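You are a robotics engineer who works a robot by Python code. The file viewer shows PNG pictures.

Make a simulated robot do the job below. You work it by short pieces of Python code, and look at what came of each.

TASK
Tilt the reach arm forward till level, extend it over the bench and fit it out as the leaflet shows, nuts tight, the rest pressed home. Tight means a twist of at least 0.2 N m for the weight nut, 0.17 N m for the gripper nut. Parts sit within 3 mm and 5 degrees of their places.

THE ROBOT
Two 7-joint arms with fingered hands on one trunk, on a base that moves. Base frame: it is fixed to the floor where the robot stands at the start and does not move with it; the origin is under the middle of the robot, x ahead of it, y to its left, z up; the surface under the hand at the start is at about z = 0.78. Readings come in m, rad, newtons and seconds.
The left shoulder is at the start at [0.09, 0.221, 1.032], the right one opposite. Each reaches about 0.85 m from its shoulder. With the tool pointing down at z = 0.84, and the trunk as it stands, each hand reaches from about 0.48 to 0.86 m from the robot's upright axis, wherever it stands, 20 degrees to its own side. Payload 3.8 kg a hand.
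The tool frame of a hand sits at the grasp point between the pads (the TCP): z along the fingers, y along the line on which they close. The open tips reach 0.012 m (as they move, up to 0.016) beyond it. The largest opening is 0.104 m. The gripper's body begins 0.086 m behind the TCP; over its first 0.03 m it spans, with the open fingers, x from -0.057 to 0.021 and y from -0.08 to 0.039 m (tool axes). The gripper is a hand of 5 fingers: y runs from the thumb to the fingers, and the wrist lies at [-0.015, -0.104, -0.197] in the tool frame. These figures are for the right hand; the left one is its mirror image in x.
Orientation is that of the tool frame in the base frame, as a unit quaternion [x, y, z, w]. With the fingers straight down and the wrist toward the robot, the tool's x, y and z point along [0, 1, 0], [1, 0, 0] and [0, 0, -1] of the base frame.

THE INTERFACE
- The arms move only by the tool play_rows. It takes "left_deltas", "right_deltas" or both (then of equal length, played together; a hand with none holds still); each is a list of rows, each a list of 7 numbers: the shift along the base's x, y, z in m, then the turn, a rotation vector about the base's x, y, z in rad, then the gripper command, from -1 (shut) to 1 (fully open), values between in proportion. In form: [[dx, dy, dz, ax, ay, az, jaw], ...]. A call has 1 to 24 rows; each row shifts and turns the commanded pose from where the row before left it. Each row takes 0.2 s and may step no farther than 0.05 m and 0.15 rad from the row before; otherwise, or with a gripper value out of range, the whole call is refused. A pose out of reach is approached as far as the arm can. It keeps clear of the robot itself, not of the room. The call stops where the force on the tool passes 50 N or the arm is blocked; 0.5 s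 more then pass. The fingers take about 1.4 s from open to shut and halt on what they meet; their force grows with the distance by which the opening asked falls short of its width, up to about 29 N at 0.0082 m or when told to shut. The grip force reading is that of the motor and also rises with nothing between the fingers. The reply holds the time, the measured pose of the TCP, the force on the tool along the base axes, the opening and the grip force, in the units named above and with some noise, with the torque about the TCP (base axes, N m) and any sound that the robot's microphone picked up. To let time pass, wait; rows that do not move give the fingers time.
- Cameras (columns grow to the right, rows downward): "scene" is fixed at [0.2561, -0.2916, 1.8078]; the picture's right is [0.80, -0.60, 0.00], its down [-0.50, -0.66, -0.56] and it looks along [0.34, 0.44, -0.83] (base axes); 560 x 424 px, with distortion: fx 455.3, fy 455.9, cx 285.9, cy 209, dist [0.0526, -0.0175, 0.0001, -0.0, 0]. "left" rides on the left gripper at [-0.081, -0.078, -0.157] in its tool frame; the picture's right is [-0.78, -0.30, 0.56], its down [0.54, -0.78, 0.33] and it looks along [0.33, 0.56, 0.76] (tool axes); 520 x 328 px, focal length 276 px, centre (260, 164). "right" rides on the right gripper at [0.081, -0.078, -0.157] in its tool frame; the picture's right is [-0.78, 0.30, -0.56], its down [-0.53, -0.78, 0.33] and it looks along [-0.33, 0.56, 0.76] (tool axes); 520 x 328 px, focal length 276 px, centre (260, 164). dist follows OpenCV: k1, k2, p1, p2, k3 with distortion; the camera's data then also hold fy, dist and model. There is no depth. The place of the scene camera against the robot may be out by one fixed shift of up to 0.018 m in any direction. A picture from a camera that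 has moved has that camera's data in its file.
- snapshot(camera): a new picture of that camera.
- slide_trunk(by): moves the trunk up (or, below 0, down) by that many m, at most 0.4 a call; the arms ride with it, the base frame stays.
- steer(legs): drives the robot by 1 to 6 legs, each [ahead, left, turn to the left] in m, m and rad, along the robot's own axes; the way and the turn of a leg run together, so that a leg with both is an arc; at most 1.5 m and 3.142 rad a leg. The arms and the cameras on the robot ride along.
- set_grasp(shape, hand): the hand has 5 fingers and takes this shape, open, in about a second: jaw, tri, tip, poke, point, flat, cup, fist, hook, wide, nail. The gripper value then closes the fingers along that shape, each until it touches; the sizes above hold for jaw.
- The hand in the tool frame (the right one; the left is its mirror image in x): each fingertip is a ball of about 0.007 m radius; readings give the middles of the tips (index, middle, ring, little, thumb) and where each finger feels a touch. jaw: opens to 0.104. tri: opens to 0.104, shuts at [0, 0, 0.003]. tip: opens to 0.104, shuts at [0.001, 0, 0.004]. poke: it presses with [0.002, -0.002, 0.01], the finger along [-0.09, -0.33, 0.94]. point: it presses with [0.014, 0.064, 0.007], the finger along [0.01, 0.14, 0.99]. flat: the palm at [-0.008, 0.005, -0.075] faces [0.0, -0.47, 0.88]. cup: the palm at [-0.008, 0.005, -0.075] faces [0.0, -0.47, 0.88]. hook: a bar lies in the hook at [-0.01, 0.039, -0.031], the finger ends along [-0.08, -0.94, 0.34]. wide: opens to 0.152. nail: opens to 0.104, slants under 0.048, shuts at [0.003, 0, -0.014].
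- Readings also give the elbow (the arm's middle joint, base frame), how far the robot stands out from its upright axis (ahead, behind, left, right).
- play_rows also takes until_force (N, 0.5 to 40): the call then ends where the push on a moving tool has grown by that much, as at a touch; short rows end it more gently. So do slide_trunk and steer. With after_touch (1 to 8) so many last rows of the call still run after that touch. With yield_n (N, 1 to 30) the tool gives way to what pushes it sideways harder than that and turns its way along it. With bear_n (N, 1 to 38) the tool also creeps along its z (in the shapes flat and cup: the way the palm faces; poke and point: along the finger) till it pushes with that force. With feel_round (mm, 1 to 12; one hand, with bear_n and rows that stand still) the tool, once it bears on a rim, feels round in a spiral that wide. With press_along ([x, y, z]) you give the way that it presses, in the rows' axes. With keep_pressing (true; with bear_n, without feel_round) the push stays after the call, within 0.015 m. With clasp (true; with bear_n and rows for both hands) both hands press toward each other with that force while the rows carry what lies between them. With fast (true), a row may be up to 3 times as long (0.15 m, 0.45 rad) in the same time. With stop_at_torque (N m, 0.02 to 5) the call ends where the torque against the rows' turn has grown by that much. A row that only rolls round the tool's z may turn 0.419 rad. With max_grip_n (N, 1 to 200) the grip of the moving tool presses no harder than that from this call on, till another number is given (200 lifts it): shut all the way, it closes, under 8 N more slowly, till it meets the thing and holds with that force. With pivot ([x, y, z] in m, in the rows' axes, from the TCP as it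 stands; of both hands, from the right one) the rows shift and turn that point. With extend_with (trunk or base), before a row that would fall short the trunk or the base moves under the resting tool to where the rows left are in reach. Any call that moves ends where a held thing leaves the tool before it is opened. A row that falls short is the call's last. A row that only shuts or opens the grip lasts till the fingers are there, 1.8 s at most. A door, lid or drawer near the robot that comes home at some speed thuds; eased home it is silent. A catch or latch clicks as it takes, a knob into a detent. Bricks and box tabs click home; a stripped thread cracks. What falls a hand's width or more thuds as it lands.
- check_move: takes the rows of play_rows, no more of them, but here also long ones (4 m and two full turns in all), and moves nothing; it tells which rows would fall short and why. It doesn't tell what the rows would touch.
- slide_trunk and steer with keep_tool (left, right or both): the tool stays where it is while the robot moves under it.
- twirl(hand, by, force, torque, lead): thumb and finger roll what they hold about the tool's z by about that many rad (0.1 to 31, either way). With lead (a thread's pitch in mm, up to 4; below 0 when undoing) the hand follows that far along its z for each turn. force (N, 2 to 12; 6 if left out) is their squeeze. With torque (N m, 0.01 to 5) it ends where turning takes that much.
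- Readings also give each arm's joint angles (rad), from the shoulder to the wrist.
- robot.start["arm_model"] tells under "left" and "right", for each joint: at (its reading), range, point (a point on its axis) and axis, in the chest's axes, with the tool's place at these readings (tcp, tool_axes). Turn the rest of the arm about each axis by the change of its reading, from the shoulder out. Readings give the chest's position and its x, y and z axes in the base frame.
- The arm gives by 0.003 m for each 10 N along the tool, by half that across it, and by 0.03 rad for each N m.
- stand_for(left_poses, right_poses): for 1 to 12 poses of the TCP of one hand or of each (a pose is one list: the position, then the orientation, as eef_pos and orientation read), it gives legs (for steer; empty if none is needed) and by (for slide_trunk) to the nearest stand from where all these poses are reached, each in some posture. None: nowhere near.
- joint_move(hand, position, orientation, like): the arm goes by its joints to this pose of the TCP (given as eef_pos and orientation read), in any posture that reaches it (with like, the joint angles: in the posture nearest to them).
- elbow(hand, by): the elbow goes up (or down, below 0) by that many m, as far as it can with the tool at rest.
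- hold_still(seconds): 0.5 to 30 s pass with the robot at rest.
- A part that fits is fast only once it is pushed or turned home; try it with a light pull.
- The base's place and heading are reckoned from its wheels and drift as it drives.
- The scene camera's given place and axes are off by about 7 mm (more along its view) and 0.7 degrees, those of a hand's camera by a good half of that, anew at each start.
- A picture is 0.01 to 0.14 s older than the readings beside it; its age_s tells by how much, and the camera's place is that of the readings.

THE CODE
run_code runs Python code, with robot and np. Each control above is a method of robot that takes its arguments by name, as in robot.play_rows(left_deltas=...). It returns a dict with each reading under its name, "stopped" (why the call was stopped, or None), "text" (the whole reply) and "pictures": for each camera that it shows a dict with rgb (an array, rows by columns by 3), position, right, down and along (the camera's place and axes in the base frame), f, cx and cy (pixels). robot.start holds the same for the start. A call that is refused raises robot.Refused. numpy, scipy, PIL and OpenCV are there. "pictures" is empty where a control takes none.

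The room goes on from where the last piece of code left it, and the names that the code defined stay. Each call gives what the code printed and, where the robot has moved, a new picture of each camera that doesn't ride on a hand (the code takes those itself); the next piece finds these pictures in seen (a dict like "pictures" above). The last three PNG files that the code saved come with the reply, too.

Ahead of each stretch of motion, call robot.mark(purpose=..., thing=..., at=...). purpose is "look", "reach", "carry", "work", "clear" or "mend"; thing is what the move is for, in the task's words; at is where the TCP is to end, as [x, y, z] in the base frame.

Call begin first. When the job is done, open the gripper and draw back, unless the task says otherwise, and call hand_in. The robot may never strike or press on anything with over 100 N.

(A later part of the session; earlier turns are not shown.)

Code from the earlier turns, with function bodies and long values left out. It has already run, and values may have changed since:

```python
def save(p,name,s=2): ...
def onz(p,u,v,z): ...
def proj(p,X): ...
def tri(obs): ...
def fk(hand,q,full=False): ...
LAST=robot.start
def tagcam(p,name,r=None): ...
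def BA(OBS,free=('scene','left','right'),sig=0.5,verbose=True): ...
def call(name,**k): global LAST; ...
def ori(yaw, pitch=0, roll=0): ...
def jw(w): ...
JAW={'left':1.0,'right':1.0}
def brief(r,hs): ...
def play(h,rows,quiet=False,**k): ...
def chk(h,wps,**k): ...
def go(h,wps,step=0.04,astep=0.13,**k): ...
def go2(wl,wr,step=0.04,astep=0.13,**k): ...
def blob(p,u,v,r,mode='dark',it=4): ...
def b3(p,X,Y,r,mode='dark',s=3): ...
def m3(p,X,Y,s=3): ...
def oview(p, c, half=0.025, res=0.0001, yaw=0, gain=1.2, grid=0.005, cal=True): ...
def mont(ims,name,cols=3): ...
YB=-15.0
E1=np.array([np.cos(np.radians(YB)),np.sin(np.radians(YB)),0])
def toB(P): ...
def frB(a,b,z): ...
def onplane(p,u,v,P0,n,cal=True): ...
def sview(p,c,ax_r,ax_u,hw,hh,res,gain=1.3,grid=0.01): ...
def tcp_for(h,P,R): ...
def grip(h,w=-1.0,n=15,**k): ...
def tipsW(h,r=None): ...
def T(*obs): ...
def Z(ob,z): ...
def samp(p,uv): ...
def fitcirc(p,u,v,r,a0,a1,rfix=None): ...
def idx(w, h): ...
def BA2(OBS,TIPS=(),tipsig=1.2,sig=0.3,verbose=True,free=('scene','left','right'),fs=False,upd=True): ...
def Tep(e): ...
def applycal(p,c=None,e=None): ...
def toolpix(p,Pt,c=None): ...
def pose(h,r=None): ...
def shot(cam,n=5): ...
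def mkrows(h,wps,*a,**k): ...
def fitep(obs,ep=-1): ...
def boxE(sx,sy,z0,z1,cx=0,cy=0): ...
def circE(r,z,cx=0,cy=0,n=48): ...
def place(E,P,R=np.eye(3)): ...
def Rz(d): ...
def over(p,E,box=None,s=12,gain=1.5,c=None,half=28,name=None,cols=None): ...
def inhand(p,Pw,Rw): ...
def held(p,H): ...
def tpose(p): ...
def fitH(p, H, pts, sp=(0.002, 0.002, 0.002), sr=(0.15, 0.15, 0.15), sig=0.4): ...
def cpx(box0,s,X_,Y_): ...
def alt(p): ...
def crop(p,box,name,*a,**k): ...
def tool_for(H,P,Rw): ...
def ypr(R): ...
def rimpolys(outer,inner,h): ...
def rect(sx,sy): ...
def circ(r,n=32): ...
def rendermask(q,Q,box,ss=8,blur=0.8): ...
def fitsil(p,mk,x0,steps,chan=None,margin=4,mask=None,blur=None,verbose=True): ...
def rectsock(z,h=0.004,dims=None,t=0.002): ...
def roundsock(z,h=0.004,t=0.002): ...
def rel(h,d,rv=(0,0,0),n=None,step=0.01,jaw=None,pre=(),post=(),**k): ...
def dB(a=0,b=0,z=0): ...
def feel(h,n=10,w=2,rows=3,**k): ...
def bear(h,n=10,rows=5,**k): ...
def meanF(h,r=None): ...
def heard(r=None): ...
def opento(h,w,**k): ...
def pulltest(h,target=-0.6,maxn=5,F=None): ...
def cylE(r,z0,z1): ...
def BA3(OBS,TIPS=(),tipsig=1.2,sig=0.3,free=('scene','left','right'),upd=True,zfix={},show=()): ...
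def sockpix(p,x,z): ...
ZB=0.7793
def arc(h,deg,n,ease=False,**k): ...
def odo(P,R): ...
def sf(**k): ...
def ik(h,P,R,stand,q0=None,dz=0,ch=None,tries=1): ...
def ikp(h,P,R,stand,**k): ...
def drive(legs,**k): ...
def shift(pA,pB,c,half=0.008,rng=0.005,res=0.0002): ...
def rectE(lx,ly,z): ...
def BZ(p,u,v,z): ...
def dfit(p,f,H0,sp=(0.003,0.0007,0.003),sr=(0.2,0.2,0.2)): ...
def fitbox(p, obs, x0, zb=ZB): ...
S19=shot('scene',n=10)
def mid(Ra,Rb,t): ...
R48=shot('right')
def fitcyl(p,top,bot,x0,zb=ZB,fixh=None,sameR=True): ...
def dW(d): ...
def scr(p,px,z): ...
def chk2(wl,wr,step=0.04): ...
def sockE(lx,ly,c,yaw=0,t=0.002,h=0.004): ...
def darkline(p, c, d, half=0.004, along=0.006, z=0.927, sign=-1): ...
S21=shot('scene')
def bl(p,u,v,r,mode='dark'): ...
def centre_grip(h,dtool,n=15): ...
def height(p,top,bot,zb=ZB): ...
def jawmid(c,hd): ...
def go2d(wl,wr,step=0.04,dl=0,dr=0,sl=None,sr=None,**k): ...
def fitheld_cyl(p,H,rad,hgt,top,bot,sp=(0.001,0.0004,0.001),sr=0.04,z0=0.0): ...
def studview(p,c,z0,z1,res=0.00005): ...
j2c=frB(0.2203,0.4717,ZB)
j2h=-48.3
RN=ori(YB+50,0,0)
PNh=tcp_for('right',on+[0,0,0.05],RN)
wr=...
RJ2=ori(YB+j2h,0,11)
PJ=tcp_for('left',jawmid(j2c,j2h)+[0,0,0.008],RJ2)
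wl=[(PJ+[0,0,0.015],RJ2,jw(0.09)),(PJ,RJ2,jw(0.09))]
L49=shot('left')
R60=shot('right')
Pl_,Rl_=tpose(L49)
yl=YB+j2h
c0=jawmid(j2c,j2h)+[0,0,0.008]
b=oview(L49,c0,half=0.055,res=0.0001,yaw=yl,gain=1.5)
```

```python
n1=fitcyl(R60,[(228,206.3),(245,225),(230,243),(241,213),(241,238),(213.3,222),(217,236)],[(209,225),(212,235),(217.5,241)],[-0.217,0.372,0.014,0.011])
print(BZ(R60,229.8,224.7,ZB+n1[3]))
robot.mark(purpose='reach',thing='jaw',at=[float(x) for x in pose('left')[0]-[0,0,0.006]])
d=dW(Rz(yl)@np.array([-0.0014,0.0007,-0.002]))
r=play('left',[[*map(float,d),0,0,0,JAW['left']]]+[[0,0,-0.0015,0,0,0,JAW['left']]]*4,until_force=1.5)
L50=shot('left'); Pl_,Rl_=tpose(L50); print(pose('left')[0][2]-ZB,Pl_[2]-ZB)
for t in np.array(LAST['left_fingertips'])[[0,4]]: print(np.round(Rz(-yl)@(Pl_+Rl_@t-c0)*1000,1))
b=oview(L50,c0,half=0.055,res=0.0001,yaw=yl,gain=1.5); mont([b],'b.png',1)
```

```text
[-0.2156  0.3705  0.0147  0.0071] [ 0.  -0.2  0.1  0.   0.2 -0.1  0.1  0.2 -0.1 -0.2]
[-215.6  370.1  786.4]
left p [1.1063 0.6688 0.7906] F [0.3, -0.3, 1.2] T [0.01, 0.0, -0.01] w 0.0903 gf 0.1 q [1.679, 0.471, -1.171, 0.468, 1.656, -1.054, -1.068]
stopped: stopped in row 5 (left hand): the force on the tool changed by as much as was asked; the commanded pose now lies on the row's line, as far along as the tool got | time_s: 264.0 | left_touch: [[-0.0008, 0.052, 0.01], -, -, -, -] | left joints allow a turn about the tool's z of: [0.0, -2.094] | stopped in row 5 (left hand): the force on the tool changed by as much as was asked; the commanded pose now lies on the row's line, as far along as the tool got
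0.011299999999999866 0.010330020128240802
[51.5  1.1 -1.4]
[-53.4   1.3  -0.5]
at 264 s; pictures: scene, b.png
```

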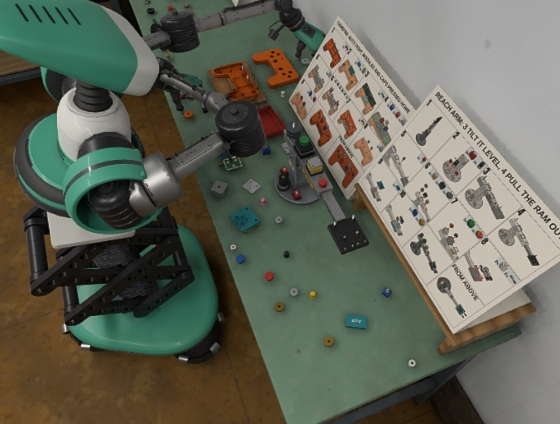

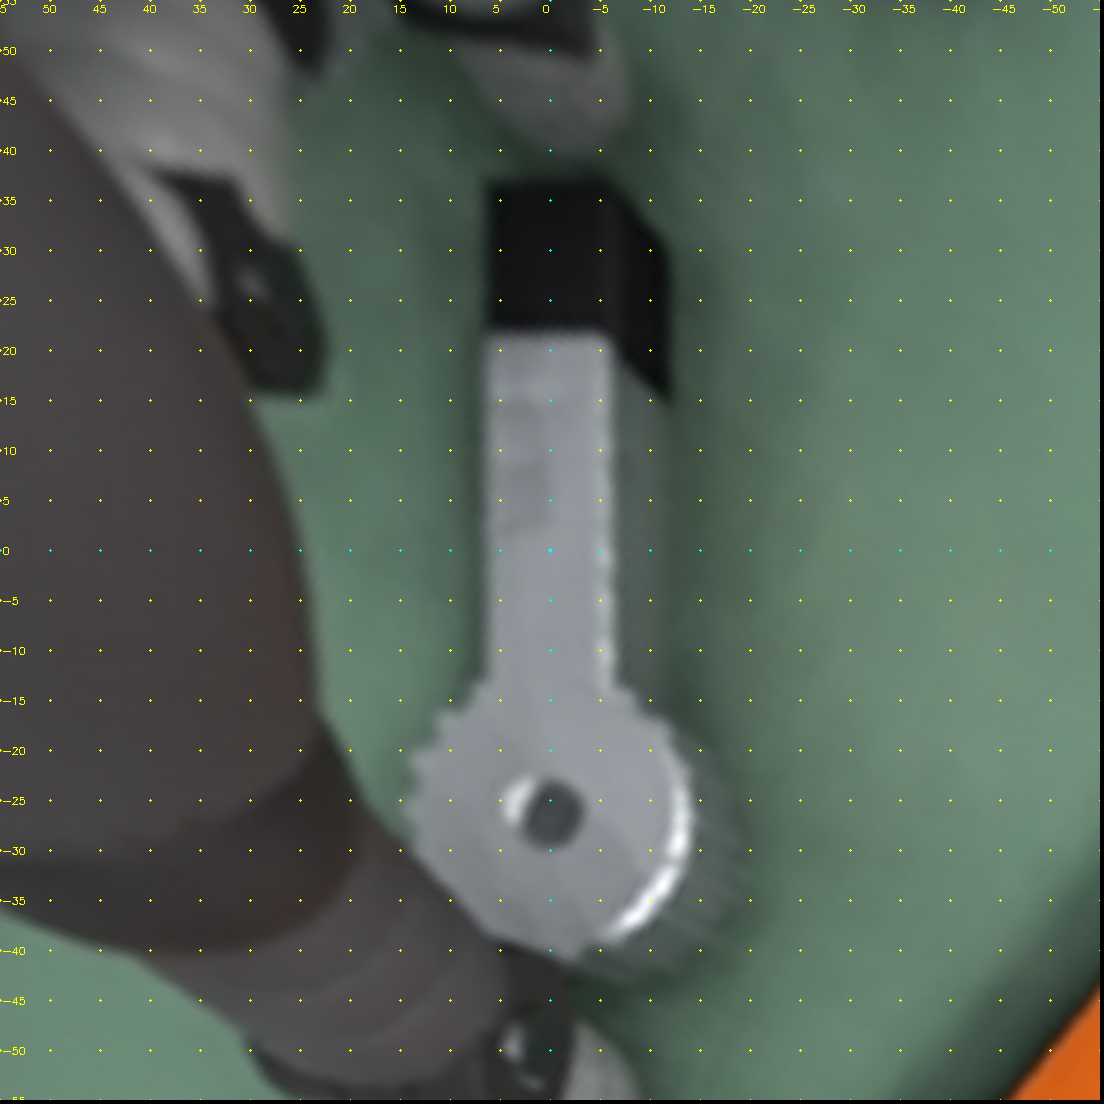

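```python
Rl_=pose('left')[1]
centre_grip('left',Rl_.T@(Rz(yl)@np.array([-0.0005,-0.0007,0.0007])),10)
L51=shot('left')
b=oview(L51,c0,half=0.055,res=0.0001,yaw=yl,gain=1.5); mont([b],'b.png',1)
T((R48,)+bl(R48,179.3,162.3,5),(R60,229.8,224.7))
T((S19,187.8,113.2),(R48,)+bl(R48,179.3,162.3,5),(R60,229.8,224.7))
crop(R48,(153,140,203,190),'a.png',s=20,gain=1.5)
```

```text
None 0.0512 10.2 [[-0.0036, 0.0331, 0.0119], None, None, None, [-0.0026, -0.0363, 0.013]] [0.2, 0.3, 5.5] [1.1088, 0.6741, 0.7925]
[0.6413 0.7071 0.7979] [-0.2217  0.37    0.7979] [[-0.3, 0.3], [0.4, -0.3]]
[0.6449 0.7071 0.7927] [-0.2182  0.3709  0.7927] [[-0.4, 0.3], [1.0, 0.3], [0.7, -1.5]]
at 266 s; pictures: scene, b.png, a.png
```

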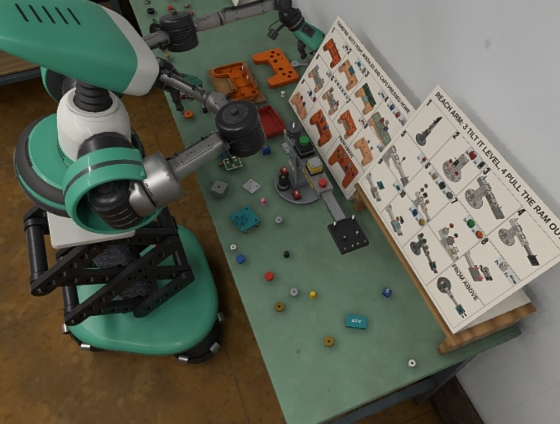

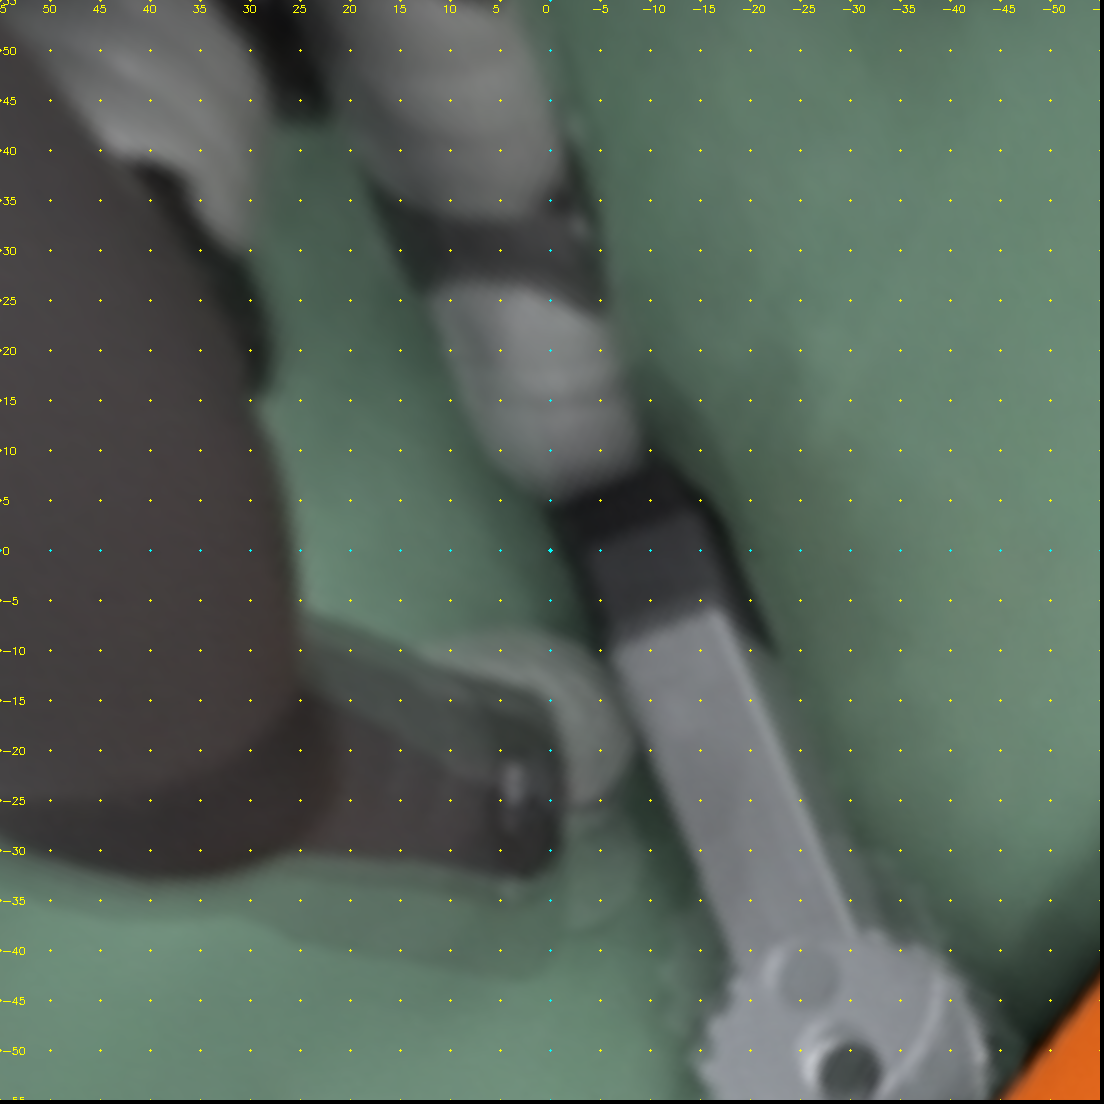

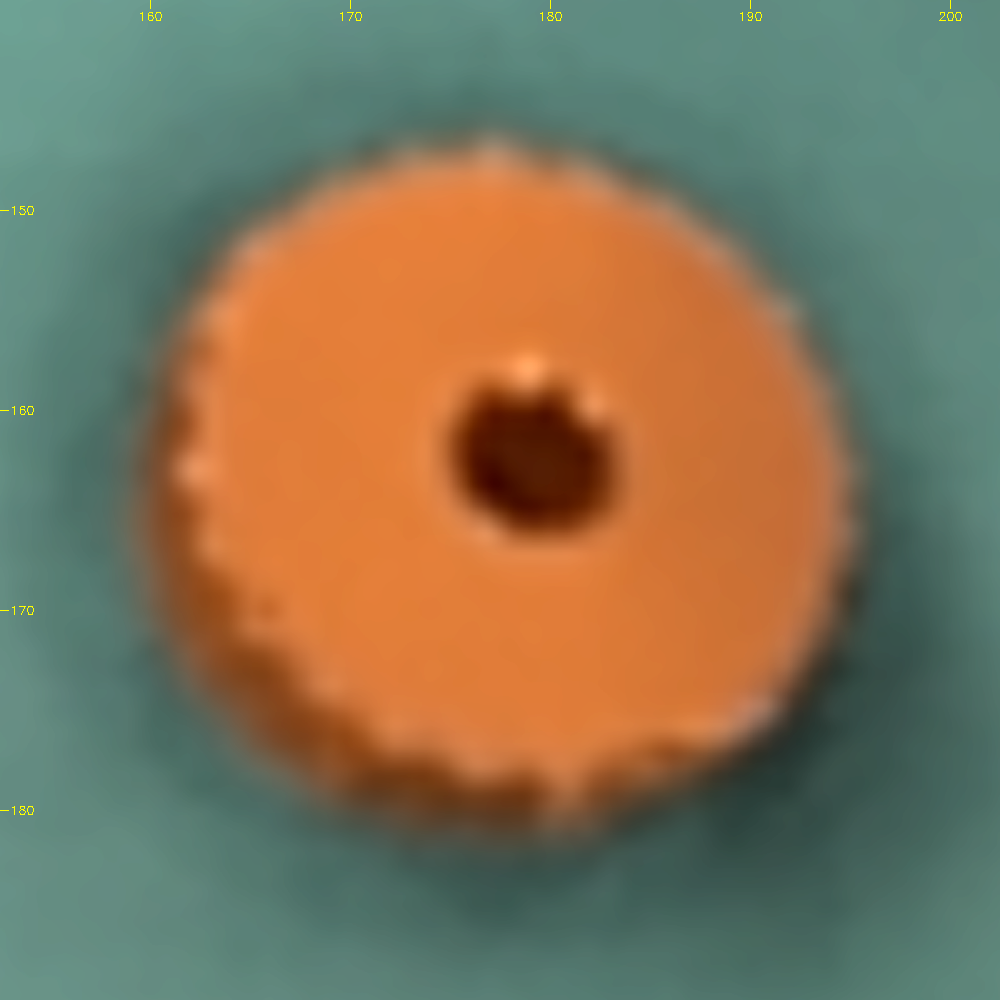

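```python
r=call('hold_still',seconds=0.5)
print(r['left_gripper_width'],r['left_finger_force'],r.get('left_touch'),r['left_wrist_force'],r['left_fingertips'],r['left_eef_pos'])
L52=shot('left')
save(L52,'a.png',3)
b=oview(L52,frB(0.215,0.46,ZB+0.008),half=0.06,res=0.0001,yaw=YB,gain=1.5); mont([b],'b.png',1)
```

```text
0.0212 4.4 [None, None, None, None, [-0.0054, -0.0085, 0.0066]] [-0.2, -0.2, 0.0] [[-0.002, 0.0077, -0.0002], [0.0093, -0.0032, -0.0588], [0.0254, -0.0061, -0.0647], [0.0365, -0.0059, -0.0715], [-0.0006, -0.0086, 0.0002]] [1.1083, 0.6746, 0.7902]
at 267 s; pictures: scene, a.png, b.png
```

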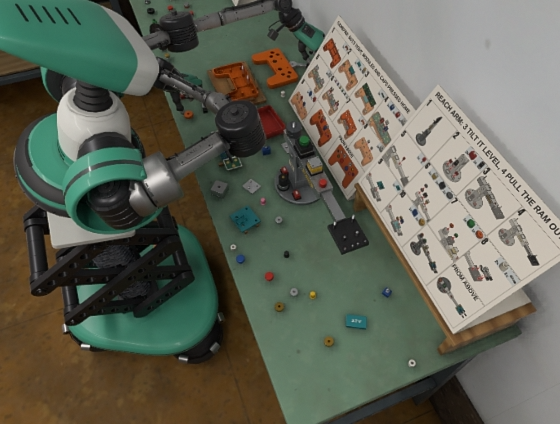

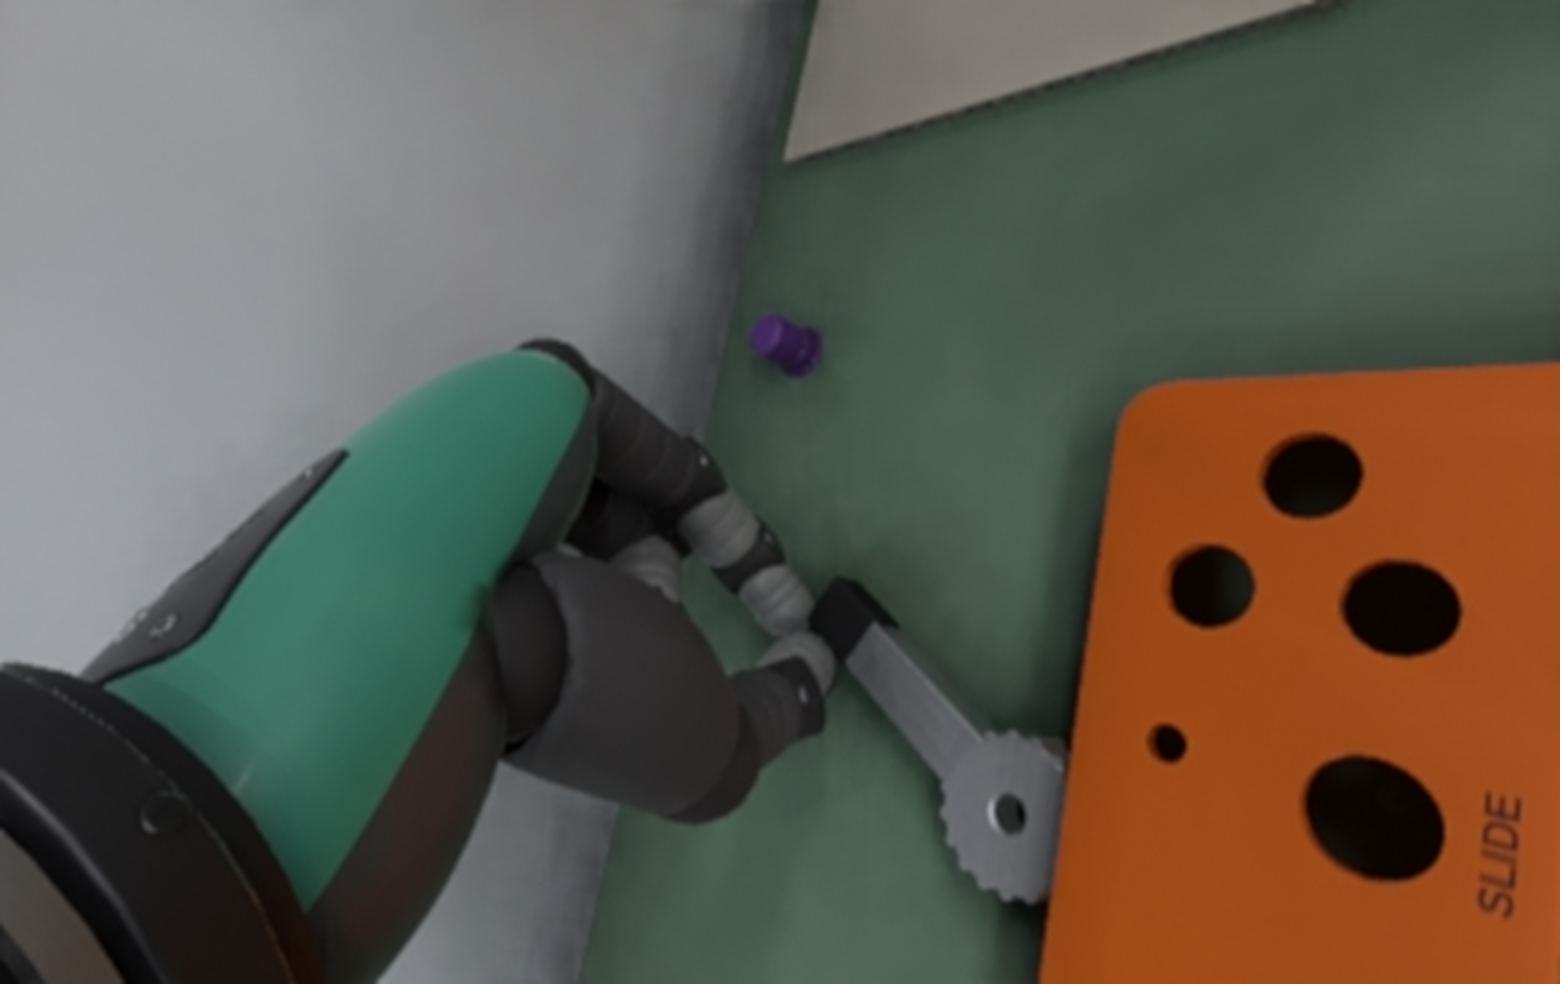

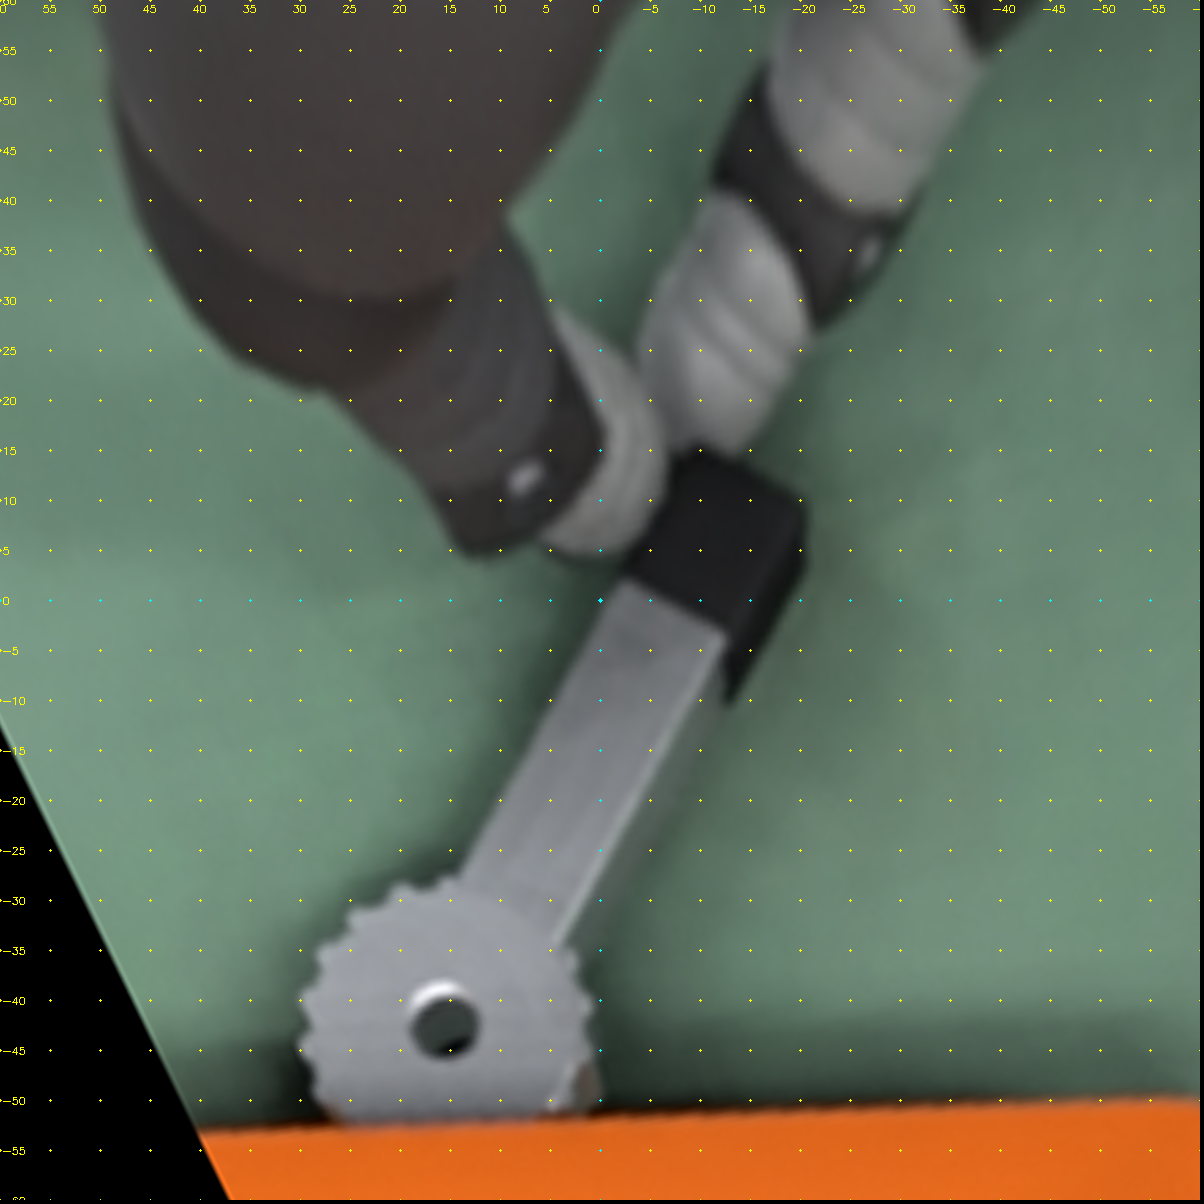

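```python
n2=fitcyl(R48,[(177,146.7),(195.2,164),(180.5,180),(191,175.3),(191.8,155),(165,151.5),(161.7,163),(168,174.5)],[(159,165),(162,174),(167,179),(173,181.3)],[-0.217,0.372,0.014,0.011])
Pl_,Rl_=pose('left')
Rpl=ori(YB-15,0,0); Ppl=frB(-0.10,0.66,1.0)
wl=[(Pl_+[0,0,0.035]-E1*0.004,Rl_,jw(0.03)),(frB(0.12,0.53,0.92),mid(Rl_,Rpl,0.4),jw(0.03)),(Ppl,Rpl,jw(0.03))]
print(robot.check_move(left_deltas=mkrows('left',wl,0.04,0.13))['text'].split('\n')[0][:300])
robot.mark(purpose='mend',thing='jaw',at=[float(x) for x in Ppl])
go('left',wl,step=0.04)
S23=shot('scene'); crop(S23,(230,20,340,110),'a.png',s=9,gain=1.3)
crop(S21,(230,20,340,110),'b.png',s=9,gain=1.3)
```

```text
[-0.2165  0.3726  0.0148  0.0076] [ 0.3 -0.2  0.5 -0.1 -0.1  0.1 -0.2 -0.2 -0.1  0.   0.2 -0.1]
every row is in reach
left p [0.833  0.9563 1.0005] F [-0.6, 0.2, -0.2] T [0.0, -0.02, 0.02] w 0.0308 gf 0.1 q [1.85, 1.796, -1.105, 1.731, 1.84, -1.414, -0.286]
stopped: None | time_s: 269.9 | left joints allow a turn about the tool's z of: [1.047, -1.396]
at 270 s; pictures: scene, a.png, b.png
```

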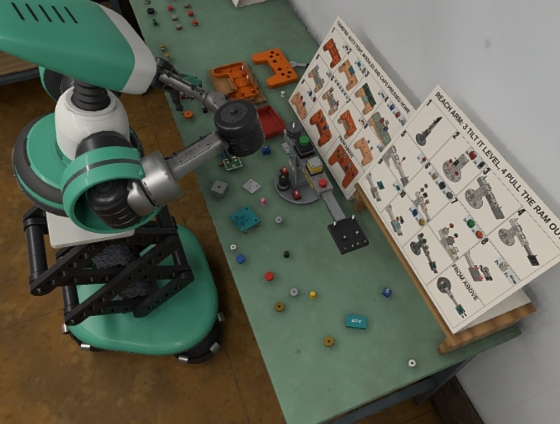

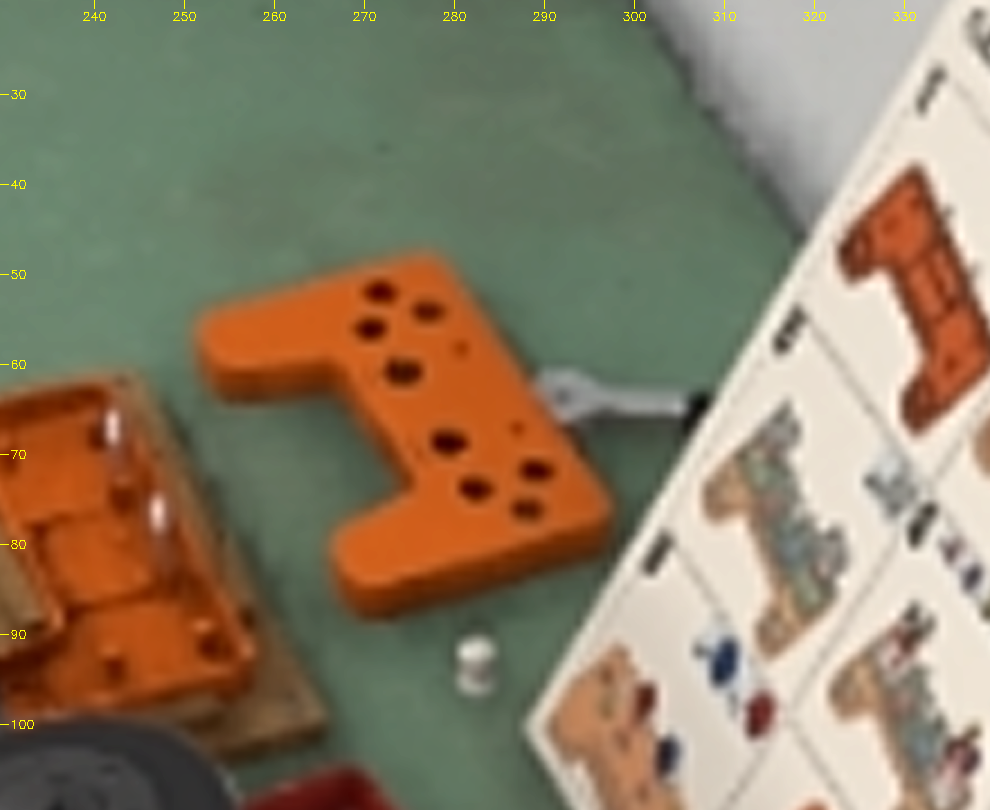

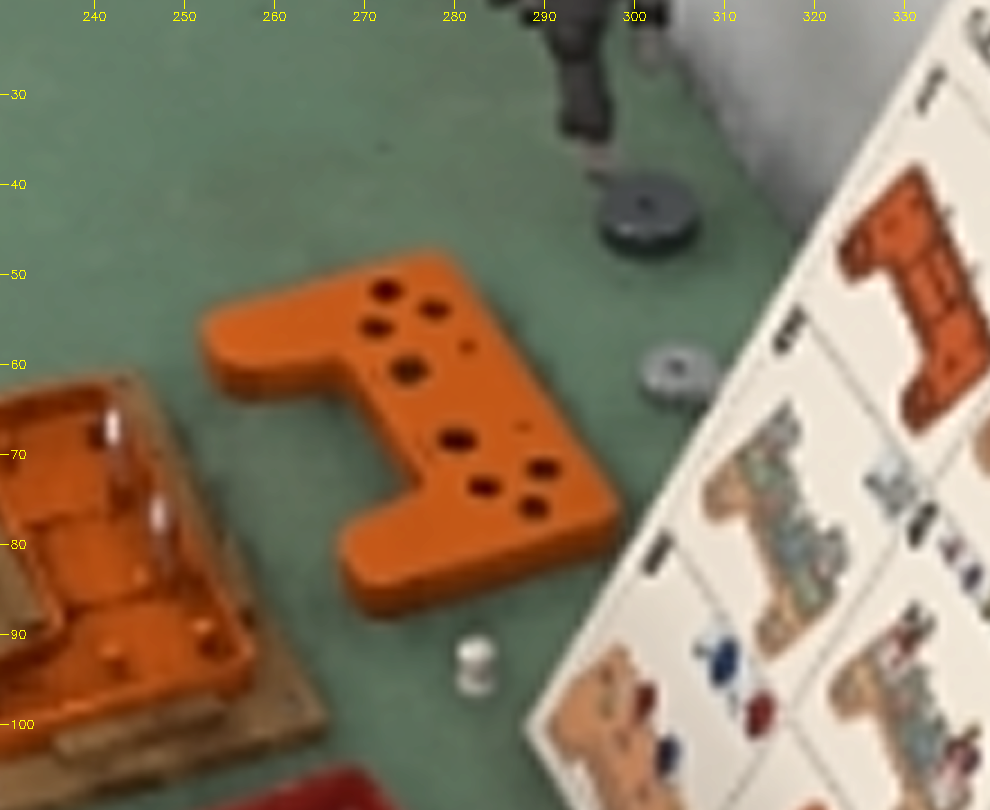

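```python
robot.mark(purpose='reach',thing='weight nut',at=[float(x) for x in frB(-0.2158,0.371,ZB+0.0)])
r=call('set_grasp',shape='nail',hand='right'); JAW['right']=1
print(r['right_gripper_width'],r['right_fingertips'])
on=frB(-0.2158,0.3708,ZB)
Pn=on+[0,0,0.03]-RN@np.array([0.002,0,0])
go('right',[(Pn,RN,jw(0.040))],step=0.008)
r=play('right',[[0,0,0,0,0,0,jw(0.040)]])
print(r['right_gripper_width'],r['right_fingertips'])
R61=shot('right'); crop(R61,(190,150,330,280),'a.png',s=8,gain=1.5)
```

```text
0.1012 [[-0.0001, 0.0561, 0.0026], [-0.0078, -0.0026, -0.0475], [-0.0254, -0.0069, -0.0565], [-0.0358, -0.0093, -0.0615], [0.0001, -0.0582, 0.0014]]
right p [0.6486 0.7028 0.8087] F [0.4, -0.1, 0.0] T [-0.03, 0.04, 0.0] w 0.0426 gf 0.0 q [1.855, -0.059, -1.651, 1.958, 0.923, -1.267, 1.276]
stopped: None | time_s: 272.1 | right joints allow a turn about the tool's z of: [0.524, -2.269]
right p [0.6486 0.7028 0.8085] F [0.8, -0.2, -0.2] T [-0.04, 0.01, 0.02] w 0.0404 gf 0.0 q [1.855, -0.061, -1.651, 1.958, 0.923, -1.265, 1.276]
stopped: None | time_s: 272.5 | left_mean force: [0.18, -0.31, -0.01] | right_mean force: [0.24, -0.47, -0.23] | right joints allow a turn about the tool's z of: [0.524, -2.269]
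0.0404 [[0.0004, 0.0266, -0.0138], [-0.0077, -0.0029, -0.0466], [-0.0248, -0.0077, -0.055], [-0.0358, -0.008, -0.0624], [0.0013, -0.0274, -0.015]]
at 273 s; pictures: scene, a.png
```

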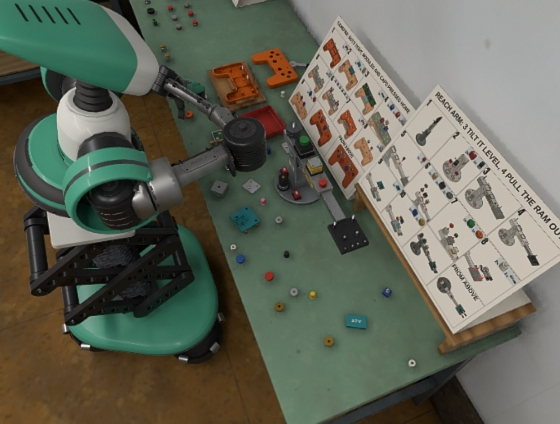

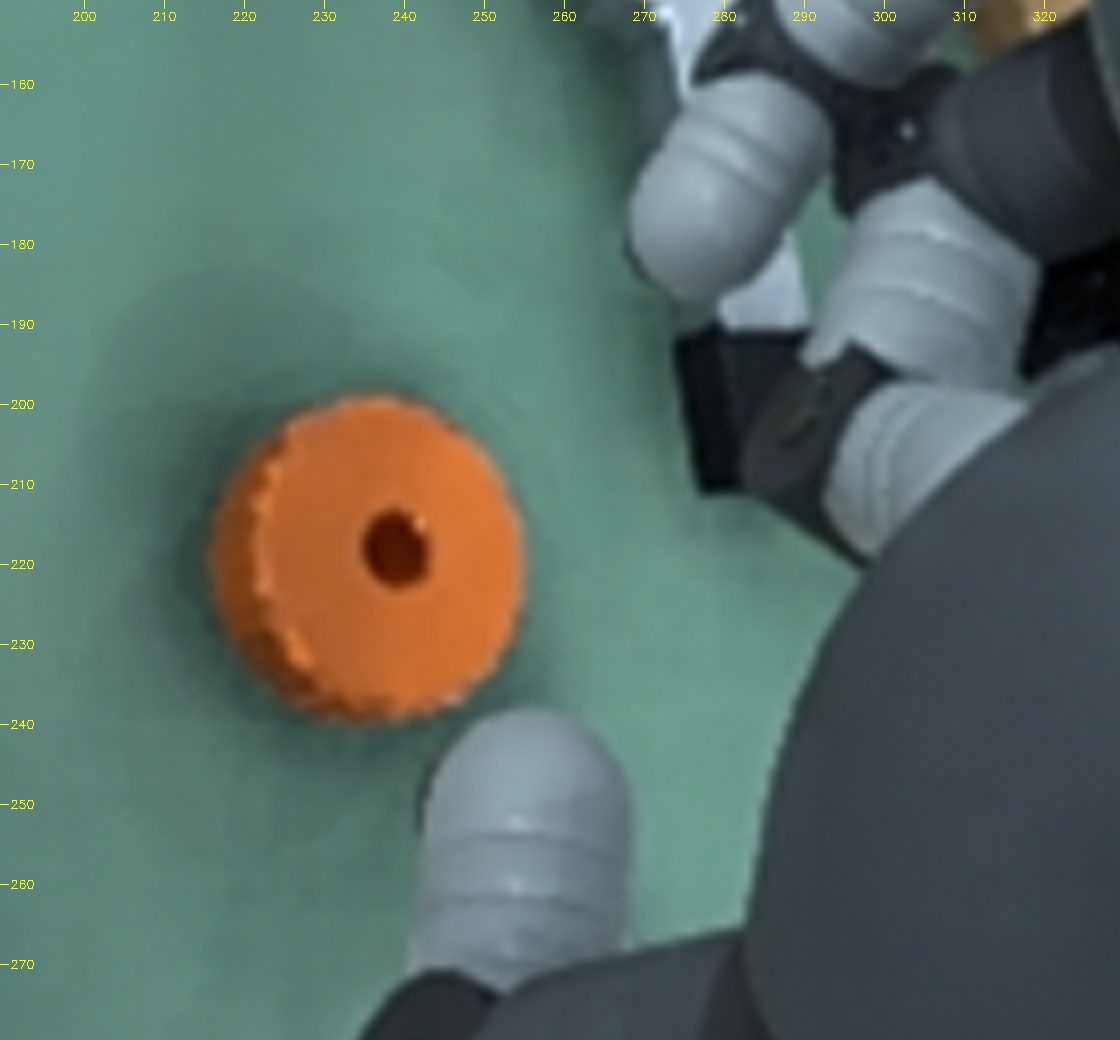

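```python
uv=bl(R61,239,218,7); c=onz(applycal(R61),*uv,ZB+0.008); print(toB(c))
h=inhand(R61,c,np.eye(3))[0]; print(h)
Rr_=pose('right')[1]
d=dW(Rr_@np.array([h[0]-0.0013,h[1]+0.0004,0]))
d[2]=0
rows=[[*map(float,d/2+[0,0,-0.011]),0,0,0,JAW['right']]]*2+[[0,0,-0.008,0,0,0,JAW['right']]]
play('right',rows)
r=play('right',[[0,0,-0.002,0,0,0,JAW['right']]]*6,until_force=2)
R62=shot('right'); print(pose('right')[0][2]-ZB, r['right_fingertips'])
uv=bl(R62,*proj(applycal(R62),c),7); c=onz(applycal(R62),*uv,ZB+0.008); print(inhand(R62,c,np.eye(3))[0])
crop(R62,(210,150,330,280),'a.png',s=8,gain=1.5)
```

```text
[-0.21527456  0.37239143  0.7873    ]
[0.00268553 0.00074498 0.02191734]
right p [0.6503 0.706  0.7776] F [0.2, -0.5, 1.1] T [0.02, 0.01, 0.0] w 0.0403 gf 0.2 q [1.712, -0.061, -1.669, 1.934, 0.799, -1.293, 1.237]
stopped: None | time_s: 273.6 | right joints allow a turn about the tool's z of: [1.047, -2.269]
right p [0.6504 0.7051 0.7724] F [-1.2, -0.3, 1.2] T [-0.02, -0.02, 0.01] w 0.0409 gf 0.1 q [1.606, -0.054, -1.625, 1.93, 0.733, -1.351, 1.173]
stopped: stopped in row 5 (right hand): the force on the tool changed by as much as was asked; the commanded pose now lies on the row's line, as far along as the tool got | time_s: 275.1 | right_touch: [[0.0057, 0.0242, -0.0057], -, -, -, -] | right joints allow a turn about the tool's z of: [1.047, -2.269] | stopped in row 5 (right hand): the force on the tool changed by as much as was asked; the commanded pose now lies on the row's line, as far along as the tool got
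-0.006900000000000128 [[0.0004, 0.0266, -0.0138], [-0.0077, -0.0029, -0.0466], [-0.0248, -0.0077, -0.055], [-0.0353, -0.009, -0.0612], [0.0013, -0.0274, -0.015]]
[ 0.00109214 -0.00133821 -0.01425227]
at 275 s; pictures: scene, a.png
```

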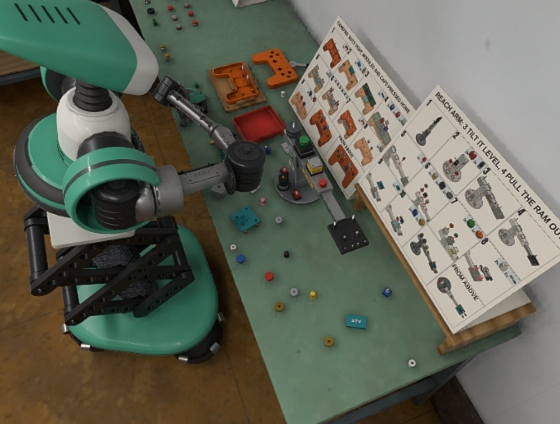

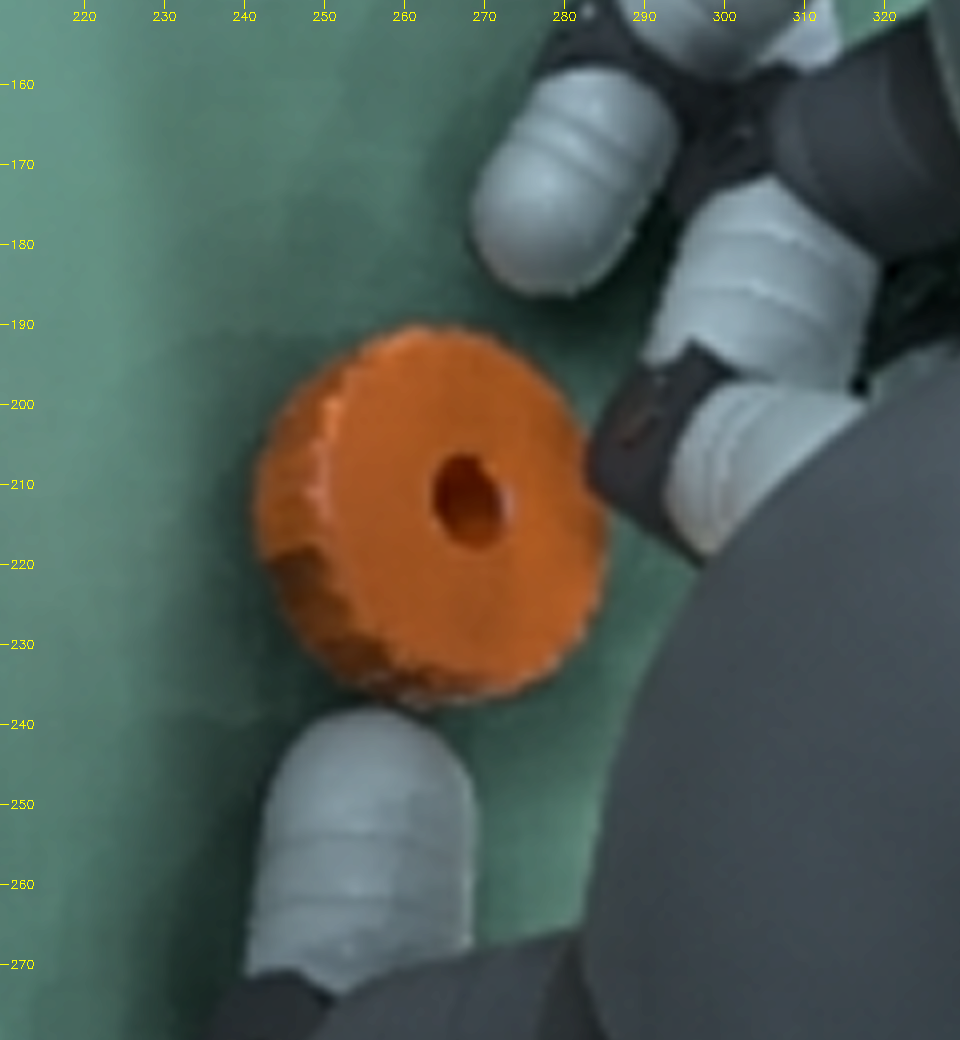

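```python
n3=fitcyl(R62,[(263,190),(285.5,213),(270,236.5),(279,232.5),(277,196),(249,211),(252,224),(254,195)],[(241.2,212),(244,224),(250,232.5),(243,202)],[-0.215,0.372,0.0147,0.008])
r=play('right',[[0,0,0,0,0,0,-1]]*2,max_grip_n=6,bear_n=3)
print(r['right_fingertips'])
R63=shot('right'); crop(R63,(210,150,330,280),'a.png',s=8,gain=1.5)
```

```text
[-0.2161  0.3712  0.0145  0.0086] [ 0.2 -0.1  0.4 -0.  -0.2 -0.4  0.1 -0.2  0.  -0.2 -0.1  0.5]
right p [0.6499 0.7061 0.7724] F [-0.4, -0.7, 3.6] T [-0.03, 0.01, -0.02] w 0.0215 gf 6.5 q [1.604, -0.052, -1.627, 1.932, 0.73, -1.349, 1.173]
stopped: None | time_s: 277.4 | left_mean force: [0.27, 0.56, -0.14] | right_mean force: [-0.6, -0.46, 3.54] | right_touch: [[0.0042, 0.0132, -0.0137], -, -, -, [0.0027, -0.0155, -0.0141]] | right joints allow a turn about the tool's z of: [1.047, -2.269]
[[0.0028, 0.0171, -0.0143], [-0.0088, -0.0026, -0.0568], [-0.0246, -0.0063, -0.0635], [-0.0356, -0.0068, -0.0702], [0.0041, -0.0189, -0.0147]]
at 277 s; pictures: scene, a.png
```

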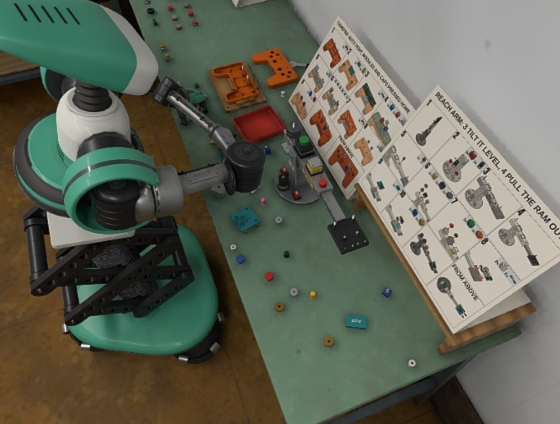

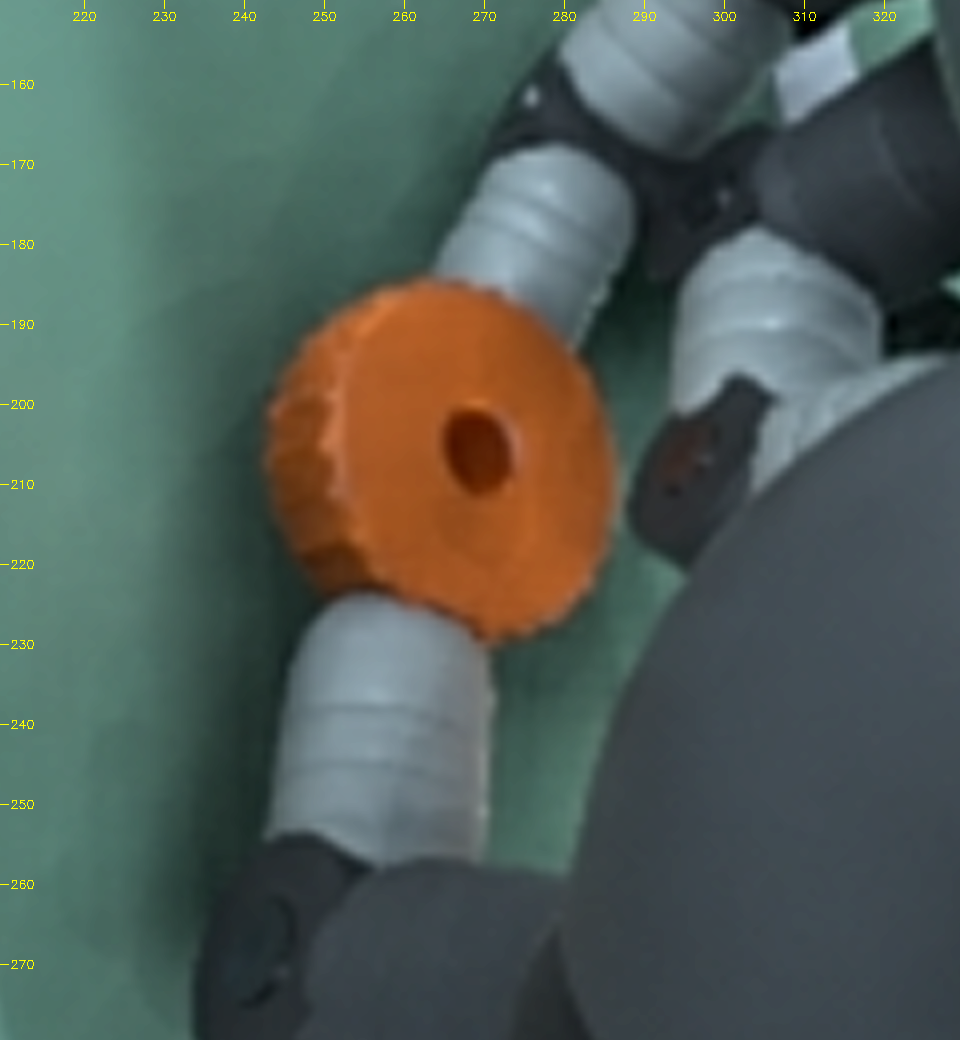

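```python
robot.mark(purpose='carry',thing='weight nut',at=[float(x) for x in frB(0.003,0.059,0.96)])
r=play('right',[[0,0,0.008,0,0,0,-1]]*5)
print(r['right_fingertips'])
R64=shot('right'); crop(R64,(230,170,305,245),'a.png',s=14,gain=1.5)
```

```text
right p [0.6489 0.7057 0.811 ] F [0.6, 0.4, 0.2] T [0.01, -0.02, 0.0] w 0.0209 gf 5.8 q [1.644, -0.061, -1.538, 1.951, 0.805, -1.414, 1.145]
stopped: None | time_s: 278.7 | right_touch: [[0.0032, 0.0128, -0.0141], -, -, -, [0.0016, -0.0138, -0.0156]] | right joints allow a turn about the tool's z of: [0.524, -2.269]
[[0.0028, 0.0171, -0.0143], [-0.0089, -0.0021, -0.0602], [-0.025, -0.0051, -0.0651], [-0.0367, -0.0045, -0.0697], [0.0041, -0.0189, -0.0147]]
at 279 s; pictures: scene, a.png
```

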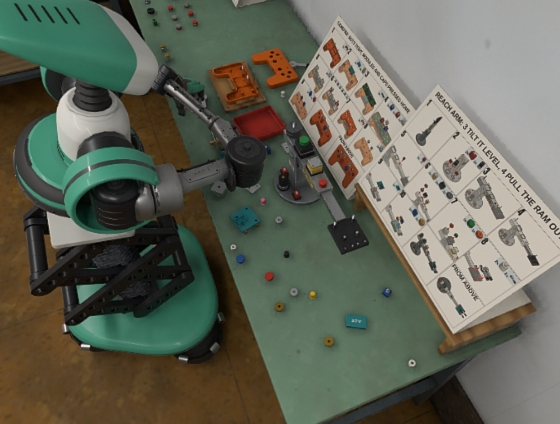

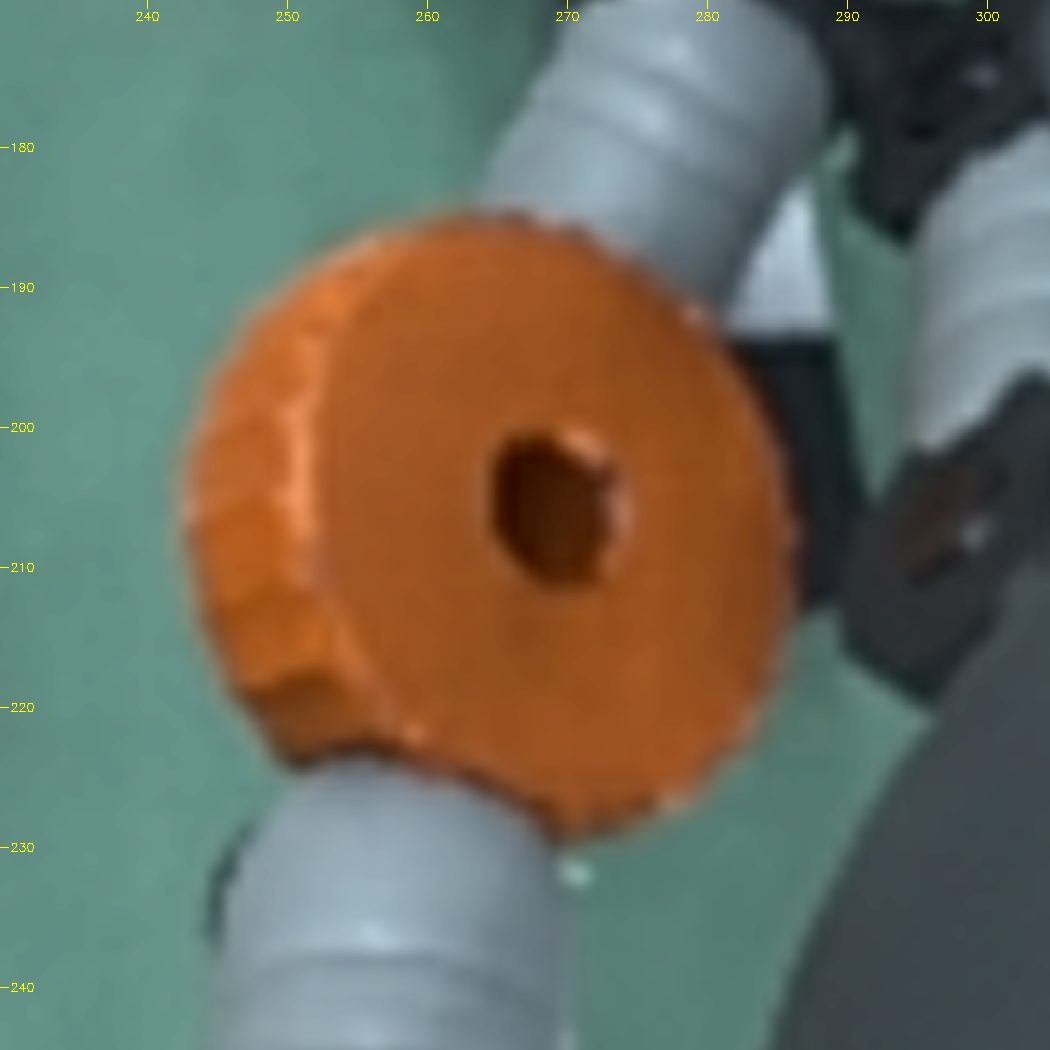

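```python
HN0=inhand(R62,frB(n3[0],n3[1],ZB),np.eye(3)); print(HN0[0])
top=[(265,184.3),(286.6,208),(271,229.9),(279,226),(284,218),(282,194),(274,186.7),(250.3,204),(253.5,216.5),(253,191)]
bot=[(242.4,205),(245,217),(250,224.5),(244.5,196)]
for sp in [(0.003,0.003,0.003),(0.003,0.0007,0.003)]:
    HN=fitheld_cyl(R64,HN0,0.0145,0.0086,top,bot,sp=sp,sr=0.2)
    P_,R_=held(R64,HN); print(np.round(HN[0]*1000,1),np.round((HN[0]+HN[1]@[0,0,0.0043])*1000,1),np.round(HN[1][:,2],3))
NUT=cylE(0.0145,0,0.0086)+cylE(0.0033,0.0086,0.0086)
over(R64,place(NUT,P_,R_),box=(230,170,305,245),s=14,name='a.png')
```

```text
[ 0.00127913 -0.00195769 -0.00625366]
dH [ 1.5  4.2 -0.8] [-1.9  2.7] [-0.3  0.4  0.5 -0.1 -0.6  0.2 -0.3 -0.1 -0.2  0.3  0.2 -0.1 -0.2  0.2]
[ 2.8  2.3 -7. ] [  2.6   2.1 -11.3] [-0.05  -0.032 -0.998]
dH [ 2.7  2.9 -2.9] [-0.2  3.4] [-0.4  0.4  0.3 -0.4 -0.8  0.3 -0.3 -0.  -0.   0.2 -0.  -0.3 -0.4 -0.1]
[ 4.   0.9 -9.2] [  3.7   0.9 -13.5] [-0.063 -0.003 -0.998]
at 279 s; pictures: a.png
```

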